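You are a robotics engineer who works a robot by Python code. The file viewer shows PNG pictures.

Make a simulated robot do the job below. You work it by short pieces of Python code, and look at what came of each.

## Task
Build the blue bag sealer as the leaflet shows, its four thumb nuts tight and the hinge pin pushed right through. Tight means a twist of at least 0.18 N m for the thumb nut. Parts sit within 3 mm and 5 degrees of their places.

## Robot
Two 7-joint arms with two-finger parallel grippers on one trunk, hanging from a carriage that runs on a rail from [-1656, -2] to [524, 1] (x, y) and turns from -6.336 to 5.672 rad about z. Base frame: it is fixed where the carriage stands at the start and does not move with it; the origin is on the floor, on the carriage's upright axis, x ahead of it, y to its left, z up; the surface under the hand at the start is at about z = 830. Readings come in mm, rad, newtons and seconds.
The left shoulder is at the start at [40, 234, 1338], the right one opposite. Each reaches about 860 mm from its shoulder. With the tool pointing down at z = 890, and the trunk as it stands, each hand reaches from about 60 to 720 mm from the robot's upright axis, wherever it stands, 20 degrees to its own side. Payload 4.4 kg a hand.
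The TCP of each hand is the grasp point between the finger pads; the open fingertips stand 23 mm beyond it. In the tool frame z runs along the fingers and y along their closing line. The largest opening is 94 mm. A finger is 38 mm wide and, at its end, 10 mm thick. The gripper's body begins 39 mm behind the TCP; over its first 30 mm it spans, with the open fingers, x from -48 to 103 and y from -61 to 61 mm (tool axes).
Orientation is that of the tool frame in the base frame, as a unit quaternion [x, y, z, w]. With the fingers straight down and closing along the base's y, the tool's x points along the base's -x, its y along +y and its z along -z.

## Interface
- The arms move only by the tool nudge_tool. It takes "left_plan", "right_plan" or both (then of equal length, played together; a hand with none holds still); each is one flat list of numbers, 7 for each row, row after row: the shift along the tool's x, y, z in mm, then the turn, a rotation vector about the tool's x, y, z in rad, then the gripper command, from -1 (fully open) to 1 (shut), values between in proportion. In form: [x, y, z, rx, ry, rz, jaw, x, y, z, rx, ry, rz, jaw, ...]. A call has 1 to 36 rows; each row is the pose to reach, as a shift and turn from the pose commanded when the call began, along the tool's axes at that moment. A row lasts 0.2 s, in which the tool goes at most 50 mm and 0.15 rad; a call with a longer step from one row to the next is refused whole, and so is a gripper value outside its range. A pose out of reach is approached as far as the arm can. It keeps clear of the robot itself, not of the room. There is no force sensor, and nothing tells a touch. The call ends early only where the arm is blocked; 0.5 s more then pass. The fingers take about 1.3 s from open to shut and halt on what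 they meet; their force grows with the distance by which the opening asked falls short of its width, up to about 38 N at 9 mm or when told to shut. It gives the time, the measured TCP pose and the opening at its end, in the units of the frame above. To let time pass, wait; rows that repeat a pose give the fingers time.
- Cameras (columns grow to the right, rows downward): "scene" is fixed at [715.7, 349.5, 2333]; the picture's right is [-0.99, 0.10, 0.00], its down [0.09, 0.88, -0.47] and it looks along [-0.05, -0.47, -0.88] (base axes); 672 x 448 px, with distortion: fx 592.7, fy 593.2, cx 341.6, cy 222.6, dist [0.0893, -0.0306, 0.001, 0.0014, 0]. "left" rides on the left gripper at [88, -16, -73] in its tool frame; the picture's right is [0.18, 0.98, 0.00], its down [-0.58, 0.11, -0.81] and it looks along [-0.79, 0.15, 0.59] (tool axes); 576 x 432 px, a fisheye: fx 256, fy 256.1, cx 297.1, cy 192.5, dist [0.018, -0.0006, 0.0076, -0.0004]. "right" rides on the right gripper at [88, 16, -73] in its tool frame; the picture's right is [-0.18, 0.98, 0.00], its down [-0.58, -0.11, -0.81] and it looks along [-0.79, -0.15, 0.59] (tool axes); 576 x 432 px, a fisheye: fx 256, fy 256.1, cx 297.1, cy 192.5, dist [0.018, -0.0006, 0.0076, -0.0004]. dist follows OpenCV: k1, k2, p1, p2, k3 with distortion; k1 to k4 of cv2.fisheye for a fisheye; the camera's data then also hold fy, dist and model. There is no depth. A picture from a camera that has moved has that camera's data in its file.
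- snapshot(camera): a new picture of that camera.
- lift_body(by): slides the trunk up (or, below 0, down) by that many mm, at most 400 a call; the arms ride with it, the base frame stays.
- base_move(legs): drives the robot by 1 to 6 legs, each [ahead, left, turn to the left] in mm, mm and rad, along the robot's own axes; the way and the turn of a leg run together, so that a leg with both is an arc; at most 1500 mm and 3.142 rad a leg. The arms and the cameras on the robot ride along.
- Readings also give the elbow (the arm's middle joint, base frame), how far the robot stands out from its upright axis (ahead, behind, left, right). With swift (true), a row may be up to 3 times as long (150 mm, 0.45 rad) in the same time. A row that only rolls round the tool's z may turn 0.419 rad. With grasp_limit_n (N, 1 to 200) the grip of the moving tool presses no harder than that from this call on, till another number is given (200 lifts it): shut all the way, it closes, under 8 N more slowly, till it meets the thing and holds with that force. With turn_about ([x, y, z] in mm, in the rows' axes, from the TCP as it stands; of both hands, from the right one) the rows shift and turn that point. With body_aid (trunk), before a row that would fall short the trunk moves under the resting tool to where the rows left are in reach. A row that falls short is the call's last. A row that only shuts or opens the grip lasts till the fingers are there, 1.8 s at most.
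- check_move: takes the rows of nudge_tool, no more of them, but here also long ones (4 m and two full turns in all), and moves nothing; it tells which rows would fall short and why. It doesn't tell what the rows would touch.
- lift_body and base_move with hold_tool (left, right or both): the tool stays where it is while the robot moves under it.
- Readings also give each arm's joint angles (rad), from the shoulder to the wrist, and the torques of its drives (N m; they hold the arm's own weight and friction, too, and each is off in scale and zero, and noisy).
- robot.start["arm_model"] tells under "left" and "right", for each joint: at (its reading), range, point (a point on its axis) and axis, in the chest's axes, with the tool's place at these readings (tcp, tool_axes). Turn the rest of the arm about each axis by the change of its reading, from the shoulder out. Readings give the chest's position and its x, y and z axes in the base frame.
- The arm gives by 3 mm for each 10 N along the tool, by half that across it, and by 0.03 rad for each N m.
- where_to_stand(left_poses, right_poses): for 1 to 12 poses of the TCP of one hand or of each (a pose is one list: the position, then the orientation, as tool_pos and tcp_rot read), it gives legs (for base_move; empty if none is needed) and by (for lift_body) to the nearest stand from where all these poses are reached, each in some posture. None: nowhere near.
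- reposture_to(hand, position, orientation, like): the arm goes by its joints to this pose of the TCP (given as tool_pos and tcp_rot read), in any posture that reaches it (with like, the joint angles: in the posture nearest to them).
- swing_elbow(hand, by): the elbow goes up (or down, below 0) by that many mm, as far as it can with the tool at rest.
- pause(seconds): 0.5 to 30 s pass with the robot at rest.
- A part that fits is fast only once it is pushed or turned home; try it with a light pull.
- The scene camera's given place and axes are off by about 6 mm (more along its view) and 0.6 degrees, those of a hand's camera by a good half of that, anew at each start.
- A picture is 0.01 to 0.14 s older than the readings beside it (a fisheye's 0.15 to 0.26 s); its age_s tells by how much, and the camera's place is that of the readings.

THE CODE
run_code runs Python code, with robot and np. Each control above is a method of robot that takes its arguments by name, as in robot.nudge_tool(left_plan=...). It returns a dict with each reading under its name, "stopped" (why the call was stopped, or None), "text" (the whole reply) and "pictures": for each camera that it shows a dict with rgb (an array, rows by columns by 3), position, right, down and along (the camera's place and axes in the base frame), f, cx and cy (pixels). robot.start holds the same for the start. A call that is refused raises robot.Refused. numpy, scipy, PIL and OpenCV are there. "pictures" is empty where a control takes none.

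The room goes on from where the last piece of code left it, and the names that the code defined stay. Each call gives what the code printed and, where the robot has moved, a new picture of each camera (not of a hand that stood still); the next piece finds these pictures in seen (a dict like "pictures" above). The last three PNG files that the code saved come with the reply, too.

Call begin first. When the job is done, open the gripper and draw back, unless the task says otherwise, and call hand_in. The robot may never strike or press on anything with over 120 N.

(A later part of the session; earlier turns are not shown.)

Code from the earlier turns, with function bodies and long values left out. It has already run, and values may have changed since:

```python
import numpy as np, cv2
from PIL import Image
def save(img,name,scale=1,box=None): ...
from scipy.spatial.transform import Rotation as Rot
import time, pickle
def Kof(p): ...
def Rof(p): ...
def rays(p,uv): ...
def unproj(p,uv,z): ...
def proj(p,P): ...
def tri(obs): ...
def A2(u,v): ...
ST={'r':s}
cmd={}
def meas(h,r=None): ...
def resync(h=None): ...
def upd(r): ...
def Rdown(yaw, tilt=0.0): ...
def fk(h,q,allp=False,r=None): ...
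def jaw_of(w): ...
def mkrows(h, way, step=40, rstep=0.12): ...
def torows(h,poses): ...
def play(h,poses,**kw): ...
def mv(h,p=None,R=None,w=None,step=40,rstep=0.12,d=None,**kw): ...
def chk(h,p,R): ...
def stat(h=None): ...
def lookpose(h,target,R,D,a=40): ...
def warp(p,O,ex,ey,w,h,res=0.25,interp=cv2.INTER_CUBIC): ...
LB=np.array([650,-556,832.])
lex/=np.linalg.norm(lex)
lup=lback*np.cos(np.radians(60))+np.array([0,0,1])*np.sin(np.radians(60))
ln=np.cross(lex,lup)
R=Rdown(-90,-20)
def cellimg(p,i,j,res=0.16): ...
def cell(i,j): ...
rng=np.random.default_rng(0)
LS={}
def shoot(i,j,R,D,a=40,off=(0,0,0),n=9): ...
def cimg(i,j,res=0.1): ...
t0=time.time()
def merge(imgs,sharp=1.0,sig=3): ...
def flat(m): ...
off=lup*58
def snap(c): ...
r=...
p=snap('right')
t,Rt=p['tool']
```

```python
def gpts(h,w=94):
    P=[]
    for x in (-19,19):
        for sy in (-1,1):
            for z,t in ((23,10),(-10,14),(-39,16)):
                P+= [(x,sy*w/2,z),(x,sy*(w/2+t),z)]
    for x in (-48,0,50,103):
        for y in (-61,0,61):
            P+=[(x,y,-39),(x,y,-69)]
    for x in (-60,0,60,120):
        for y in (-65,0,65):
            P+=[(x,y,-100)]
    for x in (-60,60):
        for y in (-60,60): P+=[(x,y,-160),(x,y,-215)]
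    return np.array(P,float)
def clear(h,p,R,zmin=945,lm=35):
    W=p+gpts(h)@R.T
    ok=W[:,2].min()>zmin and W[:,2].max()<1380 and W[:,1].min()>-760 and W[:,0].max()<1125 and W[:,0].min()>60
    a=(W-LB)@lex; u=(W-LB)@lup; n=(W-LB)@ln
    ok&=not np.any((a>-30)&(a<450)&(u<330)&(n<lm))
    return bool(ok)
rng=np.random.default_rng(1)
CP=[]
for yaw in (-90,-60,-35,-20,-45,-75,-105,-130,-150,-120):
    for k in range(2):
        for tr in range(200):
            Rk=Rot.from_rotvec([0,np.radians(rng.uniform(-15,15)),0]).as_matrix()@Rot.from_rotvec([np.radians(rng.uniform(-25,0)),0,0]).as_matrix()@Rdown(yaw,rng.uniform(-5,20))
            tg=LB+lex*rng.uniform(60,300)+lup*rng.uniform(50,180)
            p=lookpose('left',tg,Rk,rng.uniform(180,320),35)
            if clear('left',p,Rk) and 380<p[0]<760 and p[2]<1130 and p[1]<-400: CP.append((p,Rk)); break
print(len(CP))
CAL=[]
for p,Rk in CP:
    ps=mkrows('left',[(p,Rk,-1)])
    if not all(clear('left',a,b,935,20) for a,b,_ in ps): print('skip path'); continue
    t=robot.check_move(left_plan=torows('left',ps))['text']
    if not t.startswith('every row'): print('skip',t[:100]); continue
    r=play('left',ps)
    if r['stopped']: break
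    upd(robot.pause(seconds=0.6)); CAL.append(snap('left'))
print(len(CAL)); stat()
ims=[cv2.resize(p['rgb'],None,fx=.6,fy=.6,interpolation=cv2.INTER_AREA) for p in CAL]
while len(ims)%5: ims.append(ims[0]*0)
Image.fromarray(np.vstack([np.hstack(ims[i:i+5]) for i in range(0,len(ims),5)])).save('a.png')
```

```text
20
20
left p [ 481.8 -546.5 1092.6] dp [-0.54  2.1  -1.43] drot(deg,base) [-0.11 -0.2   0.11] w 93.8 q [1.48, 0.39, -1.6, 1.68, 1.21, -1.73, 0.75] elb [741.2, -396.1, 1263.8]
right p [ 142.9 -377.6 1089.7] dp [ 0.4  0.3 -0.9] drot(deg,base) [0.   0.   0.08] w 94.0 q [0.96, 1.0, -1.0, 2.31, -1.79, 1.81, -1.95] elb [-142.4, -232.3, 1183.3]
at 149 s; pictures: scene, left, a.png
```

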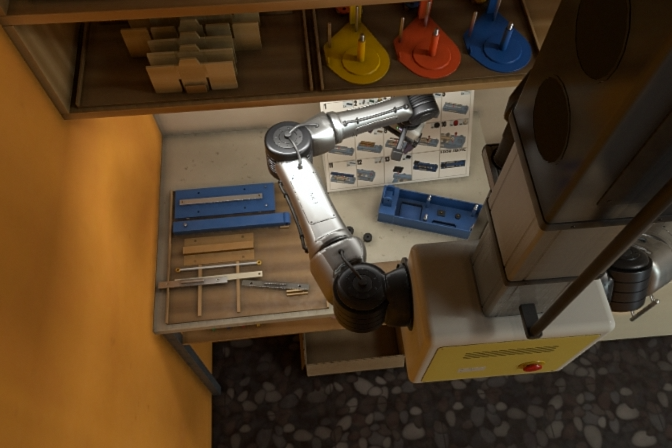

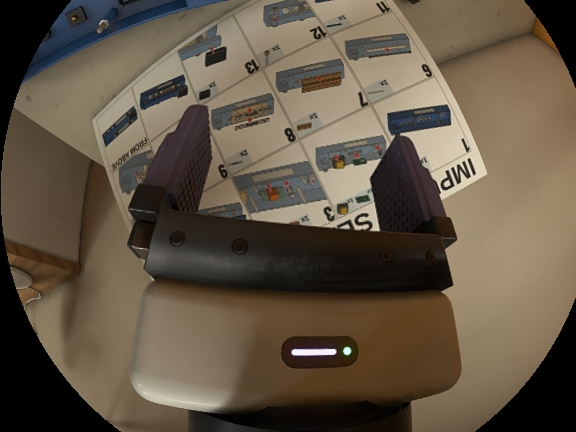

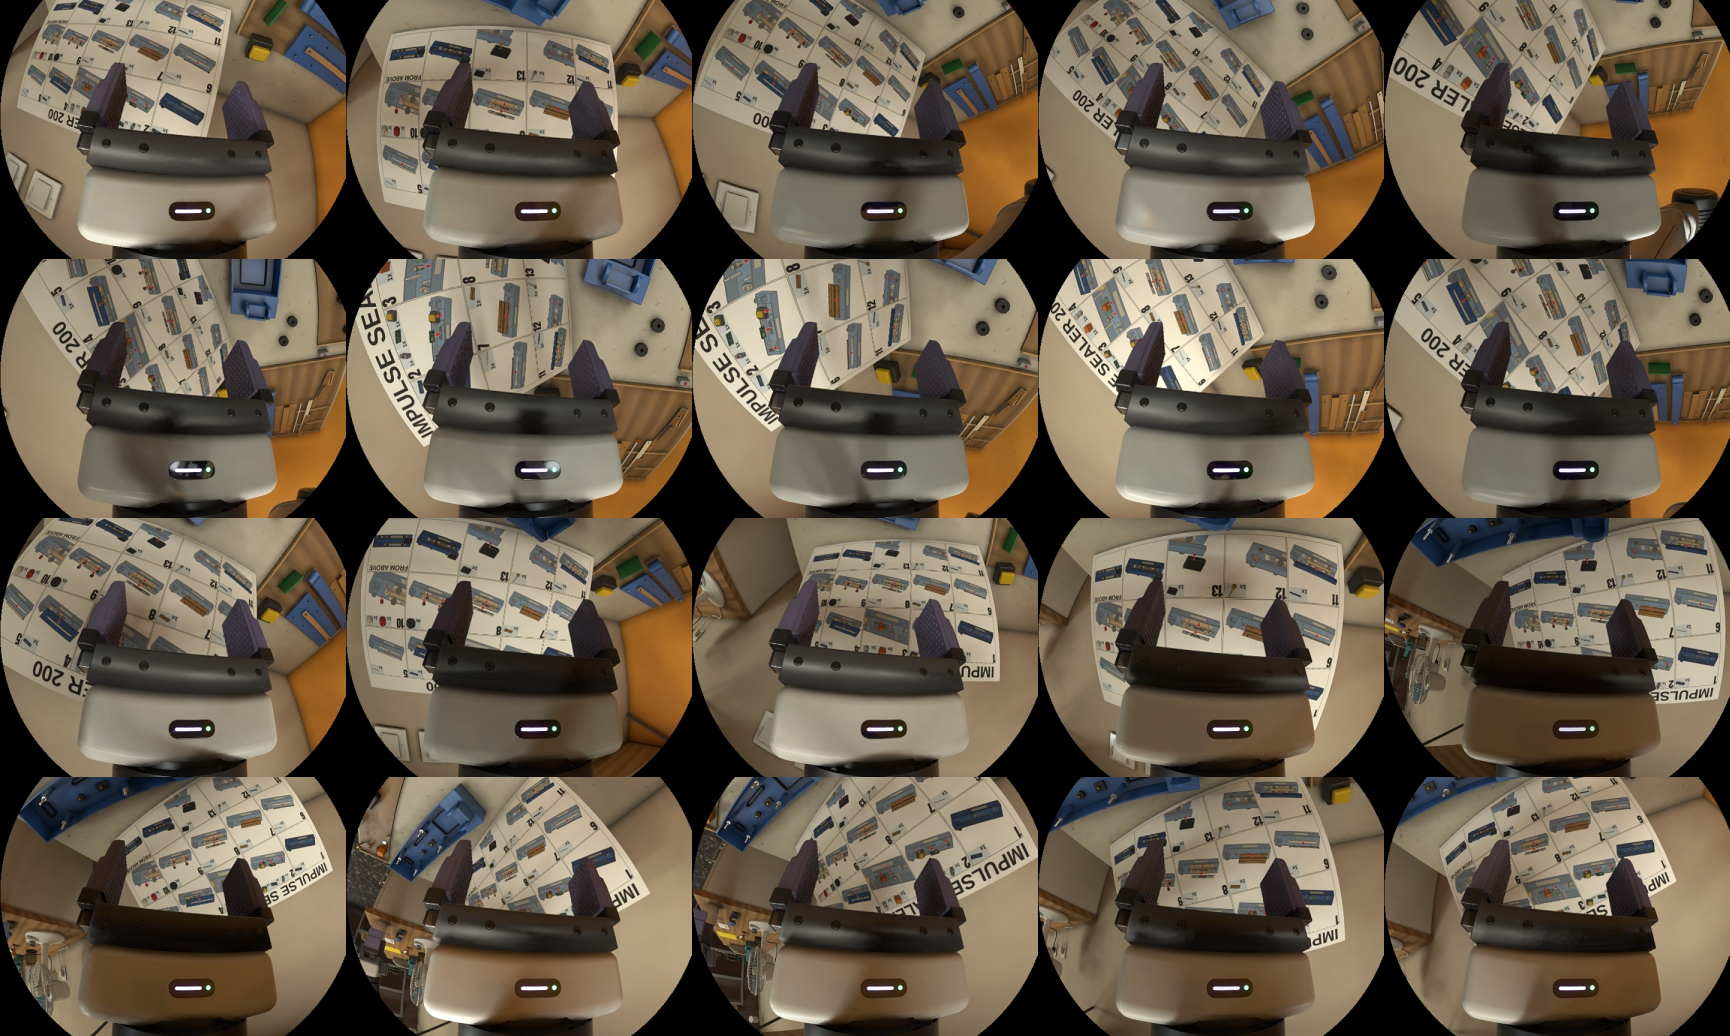

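```python
from scipy.optimize import least_squares
from scipy.sparse import lil_matrix
def gmask(h):
    m=np.ones((432,576),np.uint8)*255
    if h=='left':
        poly=[(120,432),(122,205),(140,145),(185,98),(214,100),(217,160),(203,208),(375,222),(366,175),(392,130),(415,130),(462,215),(470,432)]
    else:
        poly=[(125,432),(135,215),(178,132),(205,130),(230,178),(220,220),(388,206),(376,150),(380,100),(410,100),(465,195),(465,432)]
    cv2.fillPoly(m,[np.array(poly)],0)
    yy,xx=np.mgrid[:432,:576]; m[np.hypot(xx-297,yy-192.5)>283]=0
    m[:2]=0; m[:,:2]=0; m[:,-2:]=0
    return m
GM={h:gmask(h) for h in ('left','right')}
def hp(a,s1=1.2,s2=12):
    a=np.log(cv2.cvtColor(a,cv2.COLOR_RGB2GRAY).astype(np.float32)+10)
    return cv2.GaussianBlur(a,(0,0),s1)-cv2.GaussianBlur(a,(0,0),s2)
def subpk(c):
    _,mx,_,(x,y)=cv2.minMaxLoc(c)
    if x in(0,c.shape[1]-1) or y in (0,c.shape[0]-1): return None
    dx=0.5*(c[y,x-1]-c[y,x+1])/(c[y,x-1]-2*mx+c[y,x+1]); dy=0.5*(c[y-1,x]-c[y+1,x])/(c[y-1,x]-2*mx+c[y+1,x])
    return x+dx,y+dy,mx
def match_plane(pics,O,ex,ey,W,H,res=0.5,hs=28,sr=20,thr=0.8,stride=44):
    ws=[hp(warp(p,O,ex,ey,W,H,res),2.0) for p in pics]
    ms=[warp({**p,'rgb':GM[p['cam']]},O,ex,ey,W,H,res,cv2.INTER_NEAREST) for p in pics]
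    n=np.cross(ex,ey); obs=[]; pts=[]
    ev=None
    for v in range(hs+sr,ws[0].shape[0]-hs-sr,stride):
        for u in range(hs+sr,ws[0].shape[1]-hs-sr,stride):
            X=O+ex*u*res+ey*v*res
            c=[k for k in range(len(pics)) if ms[k][v-hs-6:v+hs+7,u-hs-6:u+hs+7].min()>0]
            q={k:abs((pics[k]['position']-X)@n)/np.linalg.norm(pics[k]['position']-X)**2 for k in c}
            c=[k for k in c if q[k]>1/650.]
            if len(c)<3: continue
            k0=max(c,key=q.get); T=ws[k0][v-hs:v+hs+1,u-hs:u+hs+1]
            gx=cv2.Sobel(T,-1,1,0)[8:-8,8:-8]; gy=cv2.Sobel(T,-1,0,1)[8:-8,8:-8]
            e=np.linalg.eigvalsh([[np.mean(gx*gx),np.mean(gx*gy)],[np.mean(gx*gy),np.mean(gy*gy)]])
            if e[0]<0.006: continue
            o=[]
            for k in c:
                pk=subpk(cv2.matchTemplate(ws[k][v-hs-sr:v+hs+sr+1,u-hs-sr:u+hs+sr+1],T,cv2.TM_CCOEFF_NORMED))
                if pk is None or pk[2]<thr: continue
                o.append((k,len(pts),*proj(pics[k],X+ex*(pk[0]-sr)*res+ey*(pk[1]-sr)*res)[0]))
            if len(o)>=3: obs+=o; pts.append(X)
    return np.array(obs),np.array(pts)
def withpose(p,t,Rc):
    return {**p,'position':np.array(t),'right':Rc[:,0],'down':Rc[:,1],'along':Rc[:,2]}
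def calib(pics,obs,pts,M0,O,ex,ey,src='cmd',sp=0.6,sr=0.002):
    n=len(pics); m=len(pts); nn=np.cross(ex,ey)
    ab=np.c_[(pts-O)@ex,(pts-O)@ey]
    def unpack(x):
        t=M0[0]+x[:3]; Rm=M0[1]@Rot.from_rotvec(x[3:6]/200).as_matrix()
        a=ab+x[9+6*n:].reshape(-1,2)
        X=O+a[:,:1]*ex+a[:,1:]*ey+(x[6]+x[7]*a[:,:1]/200+x[8]*a[:,1:]/200)*nn
        cams=[]
        for k,p in enumerate(pics):
            d=x[9+6*k:15+6*k]; tp,Rp=p[src]
            tp=tp+d[:3]; Rp=Rot.from_rotvec(d[3:]/200).as_matrix()@Rp
            cams.append(withpose(p,tp+Rp@t,Rp@Rm))
        return t,Rm,X,cams
    idx=[np.where(obs[:,0]==k)[0] for k in range(n)]
    def f(x):
        t,Rm,X,cams=unpack(x); e=np.zeros((len(obs),2))
        for k in range(n):
            if len(idx[k]): e[idx[k]]=proj(cams[k],X[obs[idx[k],1].astype(int)])-obs[idx[k],2:]
        d=x[9:9+6*n].reshape(-1,6)
        return np.r_[e.ravel()/0.25,(d/np.array([sp]*3+[sr*200]*3)).ravel()]
    x=np.zeros(9+6*n+2*m)
    r=least_squares(f,x,loss='soft_l1',max_nfev=15)
    t,Rm,X,cams=unpack(r.x); e=f(r.x)[:2*len(obs)]*0.25
    d=r.x[9:9+6*n].reshape(-1,6)
    cov=np.linalg.inv(r.jac.T@r.jac)
    print(src,'t',t,'+-',np.sqrt(np.diag(cov)[:3]),'drot deg',np.degrees(r.x[3:6]/200),'+-',np.degrees(np.sqrt(np.diag(cov)[3:6])/200),'plane',r.x[6:9],'px med',np.median(abs(e)),'pose sd',d[:,:3].std(0),np.degrees(d[:,3:].std(0)/200),'cost',r.cost)
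    return (t,Rm),cams,X,d
def mount0(pics):
    t=np.mean([p['tool'][1].T@(p['position']-p['tool'][0]) for p in pics],0)
    Rm=Rot.from_matrix([p['tool'][1].T@Rof(p) for p in pics]).mean().as_matrix()
    return t,Rm
M0L=mount0(CAL); print(M0L)
for p in CAL:
    Rp=Rof(p)@M0L[1].T; p['camtool']=(p['position']-Rp@M0L[0],Rp)
LO=LB+lup*297
obs,pts=match_plane(CAL,LO,lex,-lup,420,297); print(obs.shape,pts.shape)
t0=time.time()
res={}
for src in ('cmd','tool','camtool'):
    res[src]=calib(CAL,obs,pts,M0L,LO,lex,-lup,src)
print(time.time()-t0)
```

```text
(array([ 86.81, -16.22, -74.19]), array([[ 0.18, -0.58, -0.79],
       [ 0.98,  0.11,  0.15],
       [ 0.  , -0.81,  0.59]]))
(1222, 4) (134, 3)
cmd t [ 88.68 -15.29 -74.78] +- [0.49 0.52 1.31] drot deg [ 0.23 -0.34 -0.31] +- [0.07 0.13 0.13] plane [-7.33  1.06 -0.15] px med 0.059435109902807426 pose sd [0.9  1.12 1.  ] [0.14 0.18 0.14] cost 406.4242577204477
tool t [ 90.19 -15.68 -76.16] +- [0.5  0.46 1.11] drot deg [ 0.18 -0.3  -0.26] +- [0.05 0.1  0.11] plane [-10.59   2.52  -0.18] px med 0.04167435915829998 pose sd [0.67 1.06 0.81] [0.05 0.07 0.06] cost 217.01846774042843
camtool t [ 88.09 -15.63 -74.63] +- [0.69 0.46 1.6 ] drot deg [ 0.21 -0.25 -0.23] +- [0.05 0.11 0.11] plane [-7.19  2.28 -0.28] px med 0.04502610730455103 pose sd [0.87 1.15 0.79] [0.06 0.06 0.08] cost 241.86438809737348
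41.63063430786133
at 149 s; pictures: none, as the robot has not moved
```

```python
for p in CAL:
    p['avg']=((p['tool'][0]+p['camtool'][0])/2,Rot.from_matrix([p['tool'][1],p['camtool'][1]]).mean().as_matrix())
res['avg']=calib(CAL,obs,pts,M0L,LO,lex,-lup,'avg',0.6,0.001)
ML,cams,X,d=res['avg']
E=[]
for p,c in zip(CAL,cams):
    Rt=Rof(c)@ML[1].T; tt=c['position']-Rt@ML[0]
    E.append(np.r_[tt-p['cmd'][0],p['tool'][0]-tt,p['camtool'][0]-tt,np.degrees(Rot.from_matrix(Rt@p['cmd'][1].T).as_rotvec())])
E=np.array(E); print(E); print(E.std(0))
```

```text
avg t [ 88.48 -15.44 -74.85] +- [0.68 0.44 1.43] drot deg [ 0.19 -0.3  -0.24] +- [0.03 0.07 0.08] plane [-7.8   2.22 -0.19] px med 0.04452448495698036 pose sd [0.76 1.15 0.74] [0.03 0.04 0.05] cost 238.37804344891168
[[-0.17  2.62 -1.13 -1.11 -0.17  0.24  0.13 -0.88  0.92 -0.08  0.11  0.04]
 [ 0.72  1.13  0.71 -0.89  1.23 -1.4  -0.9  -0.56  0.8  -0.15 -0.08  0.06]
 [ 0.05 -0.91 -0.84  0.09  1.09  1.69  0.02  1.26  1.09 -0.01 -0.21 -0.01]
 [ 0.2  -2.25  0.46 -0.14  2.83 -1.77 -1.44  2.21 -1.82 -0.07  0.11  0.17]
 [-1.64 -1.55 -0.68  1.23  1.5   0.7   1.13  0.44  1.52 -0.11 -0.   -0.07]
 [ 0.25 -1.85 -0.36 -1.09  2.02  0.01 -0.89  1.29  0.68 -0.04 -0.18  0.26]
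 [-0.99 -2.32  1.77 -0.77  1.2  -0.22 -1.85  0.66 -0.21 -0.05 -0.23 -0.07]
 [-0.75 -2.44  1.22 -0.62  2.57 -0.53 -0.03  2.85  0.69  0.08  0.02  0.11]
 [ 0.29 -1.88  0.56  0.7  -0.   -1.41 -0.34  0.84 -1.51  0.1  -0.04  0.21]
 [ 2.18 -1.21 -1.31 -1.19  0.44 -0.23 -0.77 -0.9   0.09  0.1  -0.02  0.28]
 [-0.7  -0.16  1.17 -0.54  0.29 -0.73 -0.93  0.42 -0.68  0.27  0.12 -0.16]
 [-0.68 -0.7  -0.59  0.33  0.25  0.22 -0.4  -0.89 -0.23  0.04  0.38  0.11]
 [-0.28 -0.33 -0.3  -1.34  0.57 -0.76 -2.47  0.11  0.28  0.    0.25  0.14]
 [ 1.72  1.69 -1.4  -0.51 -0.86  0.56 -0.6  -0.57 -0.73 -0.01  0.13 -0.  ]
 [ 2.26 -0.63  0.48 -2.25 -0.31 -0.14 -1.1   0.43 -0.03  0.09 -0.01  0.11]
 [ 0.14 -1.02 -0.21 -1.8  -0.7   0.79 -1.89 -0.27  0.08 -0.02  0.04  0.31]
 [ 1.14 -1.98 -0.44 -1.54 -0.28  0.18 -0.46 -1.42  0.2  -0.22  0.02  0.23]
 [ 0.48 -1.54 -2.82 -2.72 -1.82  1.67 -0.99 -2.11 -0.01  0.15 -0.19  0.1 ]
 [ 1.6  -0.44 -1.62 -2.06 -1.6   0.1  -0.51 -0.92  0.05  0.11  0.11  0.13]
 [ 0.63  0.37 -1.91 -1.18  1.72  0.48  0.58 -0.42  0.48 -0.03 -0.21  0.17]]
[1.03 1.34 1.14 0.96 1.25 0.9  0.83 1.19 0.8  0.11 0.16 0.12]
at 149 s; pictures: none, as the robot has not moved
```

```python
MOUNT={'left':ML}
MNOM={'left':M0L}
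def fix(p):
    h=p['cam']
    if h not in MOUNT: return p
    Rp=Rof(p)@MNOM[h][1].T; ct=(p['position']-Rp@MNOM[h][0],Rp)
    t=(p['tool'][0]+ct[0])/2; Rt=Rot.from_matrix([p['tool'][1],ct[1]]).mean().as_matrix()
    q=withpose(p,t+Rt@MOUNT[h][0],Rt@MOUNT[h][1]); q['avg']=(t,Rt); q['camtool']=ct
    return q
def pic(h='left',wait=0.5):
    if wait: upd(robot.pause(seconds=wait))
    return fix(snap(h))
def ortho(p,x0,x1,y0,y1,z,res=0.25,tick=10,T=None,gain=1.0):
    # view with +x to the right, +y up (in frame T=(origin,R) if given)
    o,Rm=T if T is not None else (np.zeros(3),np.eye(3))
    im=warp(p,o+Rm@np.array([x0,y1,z]),Rm[:,0],-Rm[:,1],x1-x0,y1-y0,res)
    if gain!=1: im=(255*(im/255.)**(1/gain)).astype(np.uint8)
    im=np.ascontiguousarray(im)
    if tick:
        lab=tick*(1 if tick/res>=45 else 2 if tick/res>=24 else 5)
        for x in np.arange(np.ceil(x0/tick)*tick,x1,tick):
            u=int(round((x-x0)/res)); cv2.line(im,(u,0),(u,7),(255,255,0),1); cv2.line(im,(u,im.shape[0]-7),(u,im.shape[0]),(255,255,0),1)
            if abs(x/lab-round(x/lab))<1e-6: cv2.putText(im,'%d'%x,(u-14,20),0,0.42,(255,255,0),1,cv2.LINE_AA)
        for y in np.arange(np.ceil(y0/tick)*tick,y1,tick):
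            v=int(round((y1-y)/res)); cv2.line(im,(0,v),(7,v),(255,255,0),1); cv2.line(im,(im.shape[1]-7,v),(im.shape[1],v),(255,255,0),1)
            if abs(y/lab-round(y/lab))<1e-6: cv2.putText(im,'%d'%y,(9,v+4),0,0.42,(255,255,0),1,cv2.LINE_AA)
    return im
def put(im,name): Image.fromarray(im).save(name)
def big(p,sc=3,box=(0,0,576,260),gain=1.3):
    x0,y0,x1,y1=box
    im=cv2.resize(p['rgb'][y0:y1,x0:x1],None,fx=sc,fy=sc,interpolation=cv2.INTER_CUBIC)
    return (255*(im/255.)**(1/gain)).astype(np.uint8)
HS=[]
mv('left',[500,-440,1080],Rdown(-90,10))
for tg,yaw,tl,D in (((460,-460,850),-90,25,230),((370,-430,850),-90,25,230),((290,-400,850),-100,20,230),((370,-430,850),-110,0,250)):
    Rk=Rdown(yaw,tl); p=lookpose('left',tg,Rk,D,32); print(p,clear('left',p,Rk))
    if not clear('left',p,Rk): continue
    r=mv('left',p,Rk)
    if r['stopped']: break
    HS.append(pic())
stat()
put(big(HS[0]),'a.png'); put(big(HS[1]),'b.png'); put(big(HS[2]),'c.png')
```

```text
[ 454.2  -482.66  974.1 ] True
[ 364.2  -452.66  974.1 ] True
[ 282.24 -410.57  975.61] True
[ 377.25 -387.58  989.01] True
left p [ 377.3 -389.9  991. ] dp [ 0.05 -2.32  1.99] drot(deg,base) [ 0.09  0.07 -0.11] w 93.8 q [1.22, 0.29, -1.62, 1.93, 1.21, -1.54, 1.31] elb [706.1, -385.6, 1170.0]
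right p [ 142.4 -376.4 1091.7] dp [-0.1  1.5  1.1] drot(deg,base) [0.   0.   0.08] w 94.0 q [0.96, 1.0, -1.0, 2.31, -1.78, 1.81, -1.94] elb [-138.7, -229.2, 1181.6]
at 157 s; pictures: scene, left, a.png, b.png, c.png
```

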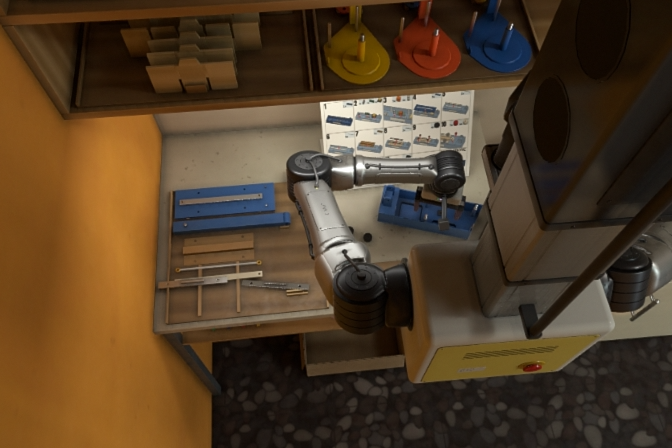

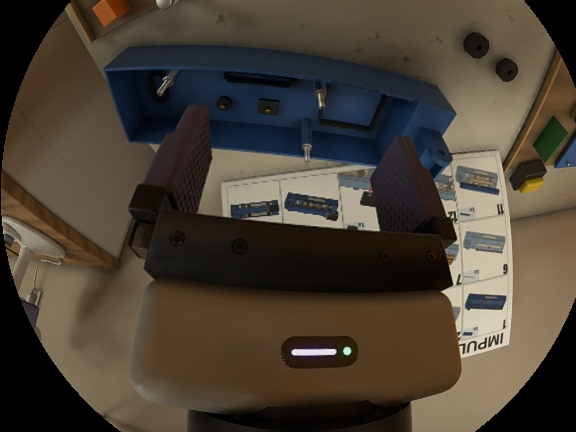

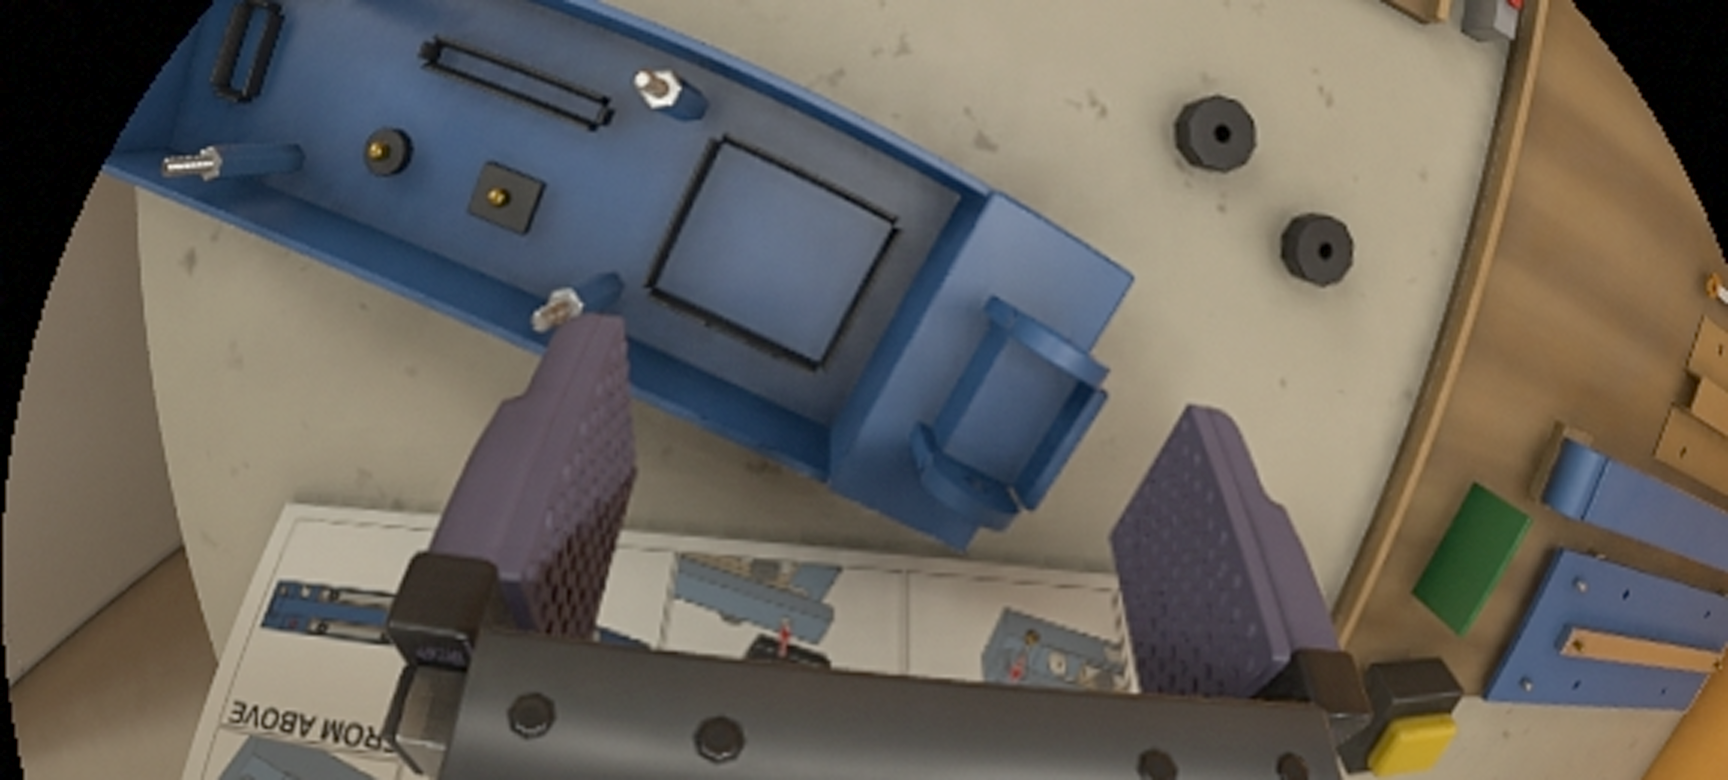

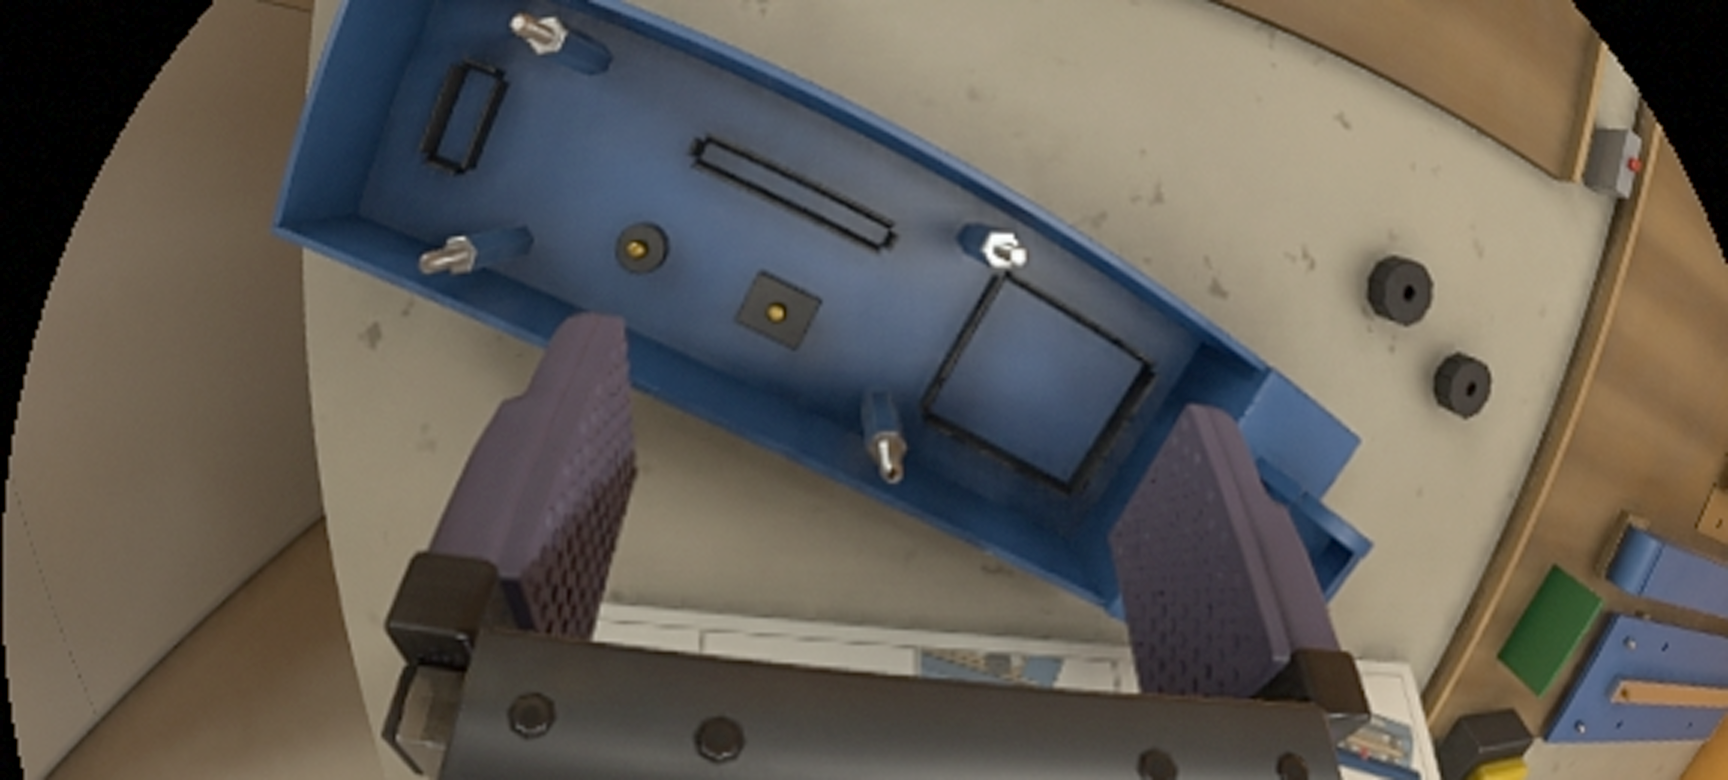

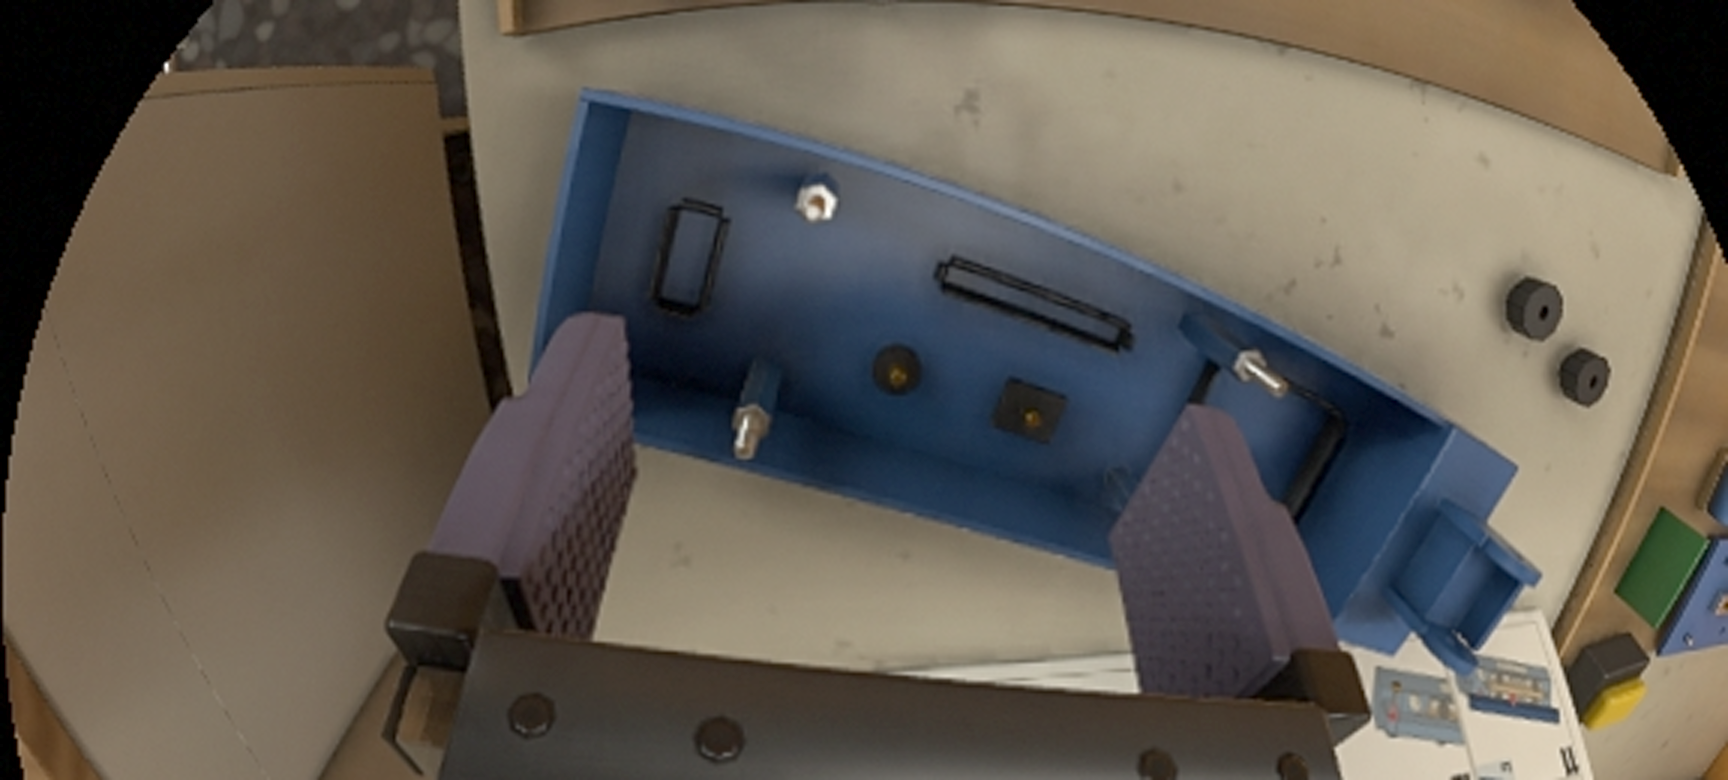

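```python
TS=[]
mv('left',[520,-400,1030],Rdown(-90,10))
for tg,yaw,tl,D in (((740,-540,840),-90,15,220),((860,-520,840),-70,15,240),((960,-500,840),-50,5,260),((950,-350,840),-50,5,250),((840,-320,840),-60,10,230),((690,-300,840),-80,15,220)):
    Rk=Rdown(yaw,tl); p=lookpose('left',tg,Rk,D,32); c=clear('left',p,Rk,925); t=chk('left',p,Rk); print(p,c,t[:200])
    if not c or not t.startswith('every'): continue
    r=mv('left',p,Rk); stat('left')
    if r['stopped']: break
    TS.append(pic())
put(np.vstack([big(TS[0]),big(TS[1])]),'a.png'); put(np.vstack([big(TS[2]),big(TS[3])]),'b.png'); put(np.vstack([big(t) for t in TS[4:]]),'c.png')
```

```text
[ 735.15 -543.6   956.61] True every row is in reach
left p [ 735.8 -544.5  957. ] dp [ 0.65 -0.9   0.39] drot(deg,base) [-0.13  0.22  0.19] w 93.8 q [1.21, 0.82, -1.51, 1.36, 1.51, -1.53, 0.55] elb [882.4, -303.9, 1200.8]
[ 852.94 -520.35  975.69] True every row is in reach
left p [ 854.5 -520.   978.2] dp [1.56 0.35 2.51] drot(deg,base) [0.16 0.16 0.23] w 93.8 q [1.22, 1.03, -1.5, 1.31, 1.61, -1.52, 0.63] elb [932.9, -249.8, 1223.2]
[ 931.19 -479.11  991.08] True every row is in reach
left p [ 931.  -478.9  992.7] dp [-0.19  0.21  1.62] drot(deg,base) [-0.06 -0.04  0.26] w 93.8 q [1.18, 1.26, -1.45, 1.47, 1.55, -1.35, 0.9] elb [976.1, -176.6, 1243.0]
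[ 924.78 -331.92  982.17] True every row is in reach
left p [ 924.2 -330.6  981.4] dp [-0.58  1.32 -0.77] drot(deg,base) [ 0.04 -0.09  0.15] w 93.8 q [1.01, 1.62, -1.49, 1.92, 1.5, -1.16, 1.02] elb [1005.1, -57.0, 1289.8]
[ 829.86 -314.04  965.74] True every row is in reach
left p [ 829.8 -314.5  964.4] dp [-0.06 -0.46 -1.34] drot(deg,base) [ 0.01 -0.06 -0.14] w 93.8 q [0.96, 1.51, -1.49, 2.1, 1.43, -1.22, 1.12] elb [998.8, -88.5, 1265.4]
[ 685.84 -304.39  956.61] True every row is in reach
left p [ 685.  -305.2  958.9] dp [-0.84 -0.81  2.29] drot(deg,base) [0.09 0.04 0.32] w 93.8 q [1.03, 1.18, -1.57, 2.25, 1.35, -1.39, 1.26] elb [964.5, -187.9, 1206.5]
at 170 s; pictures: scene, left, a.png, b.png, c.png
```

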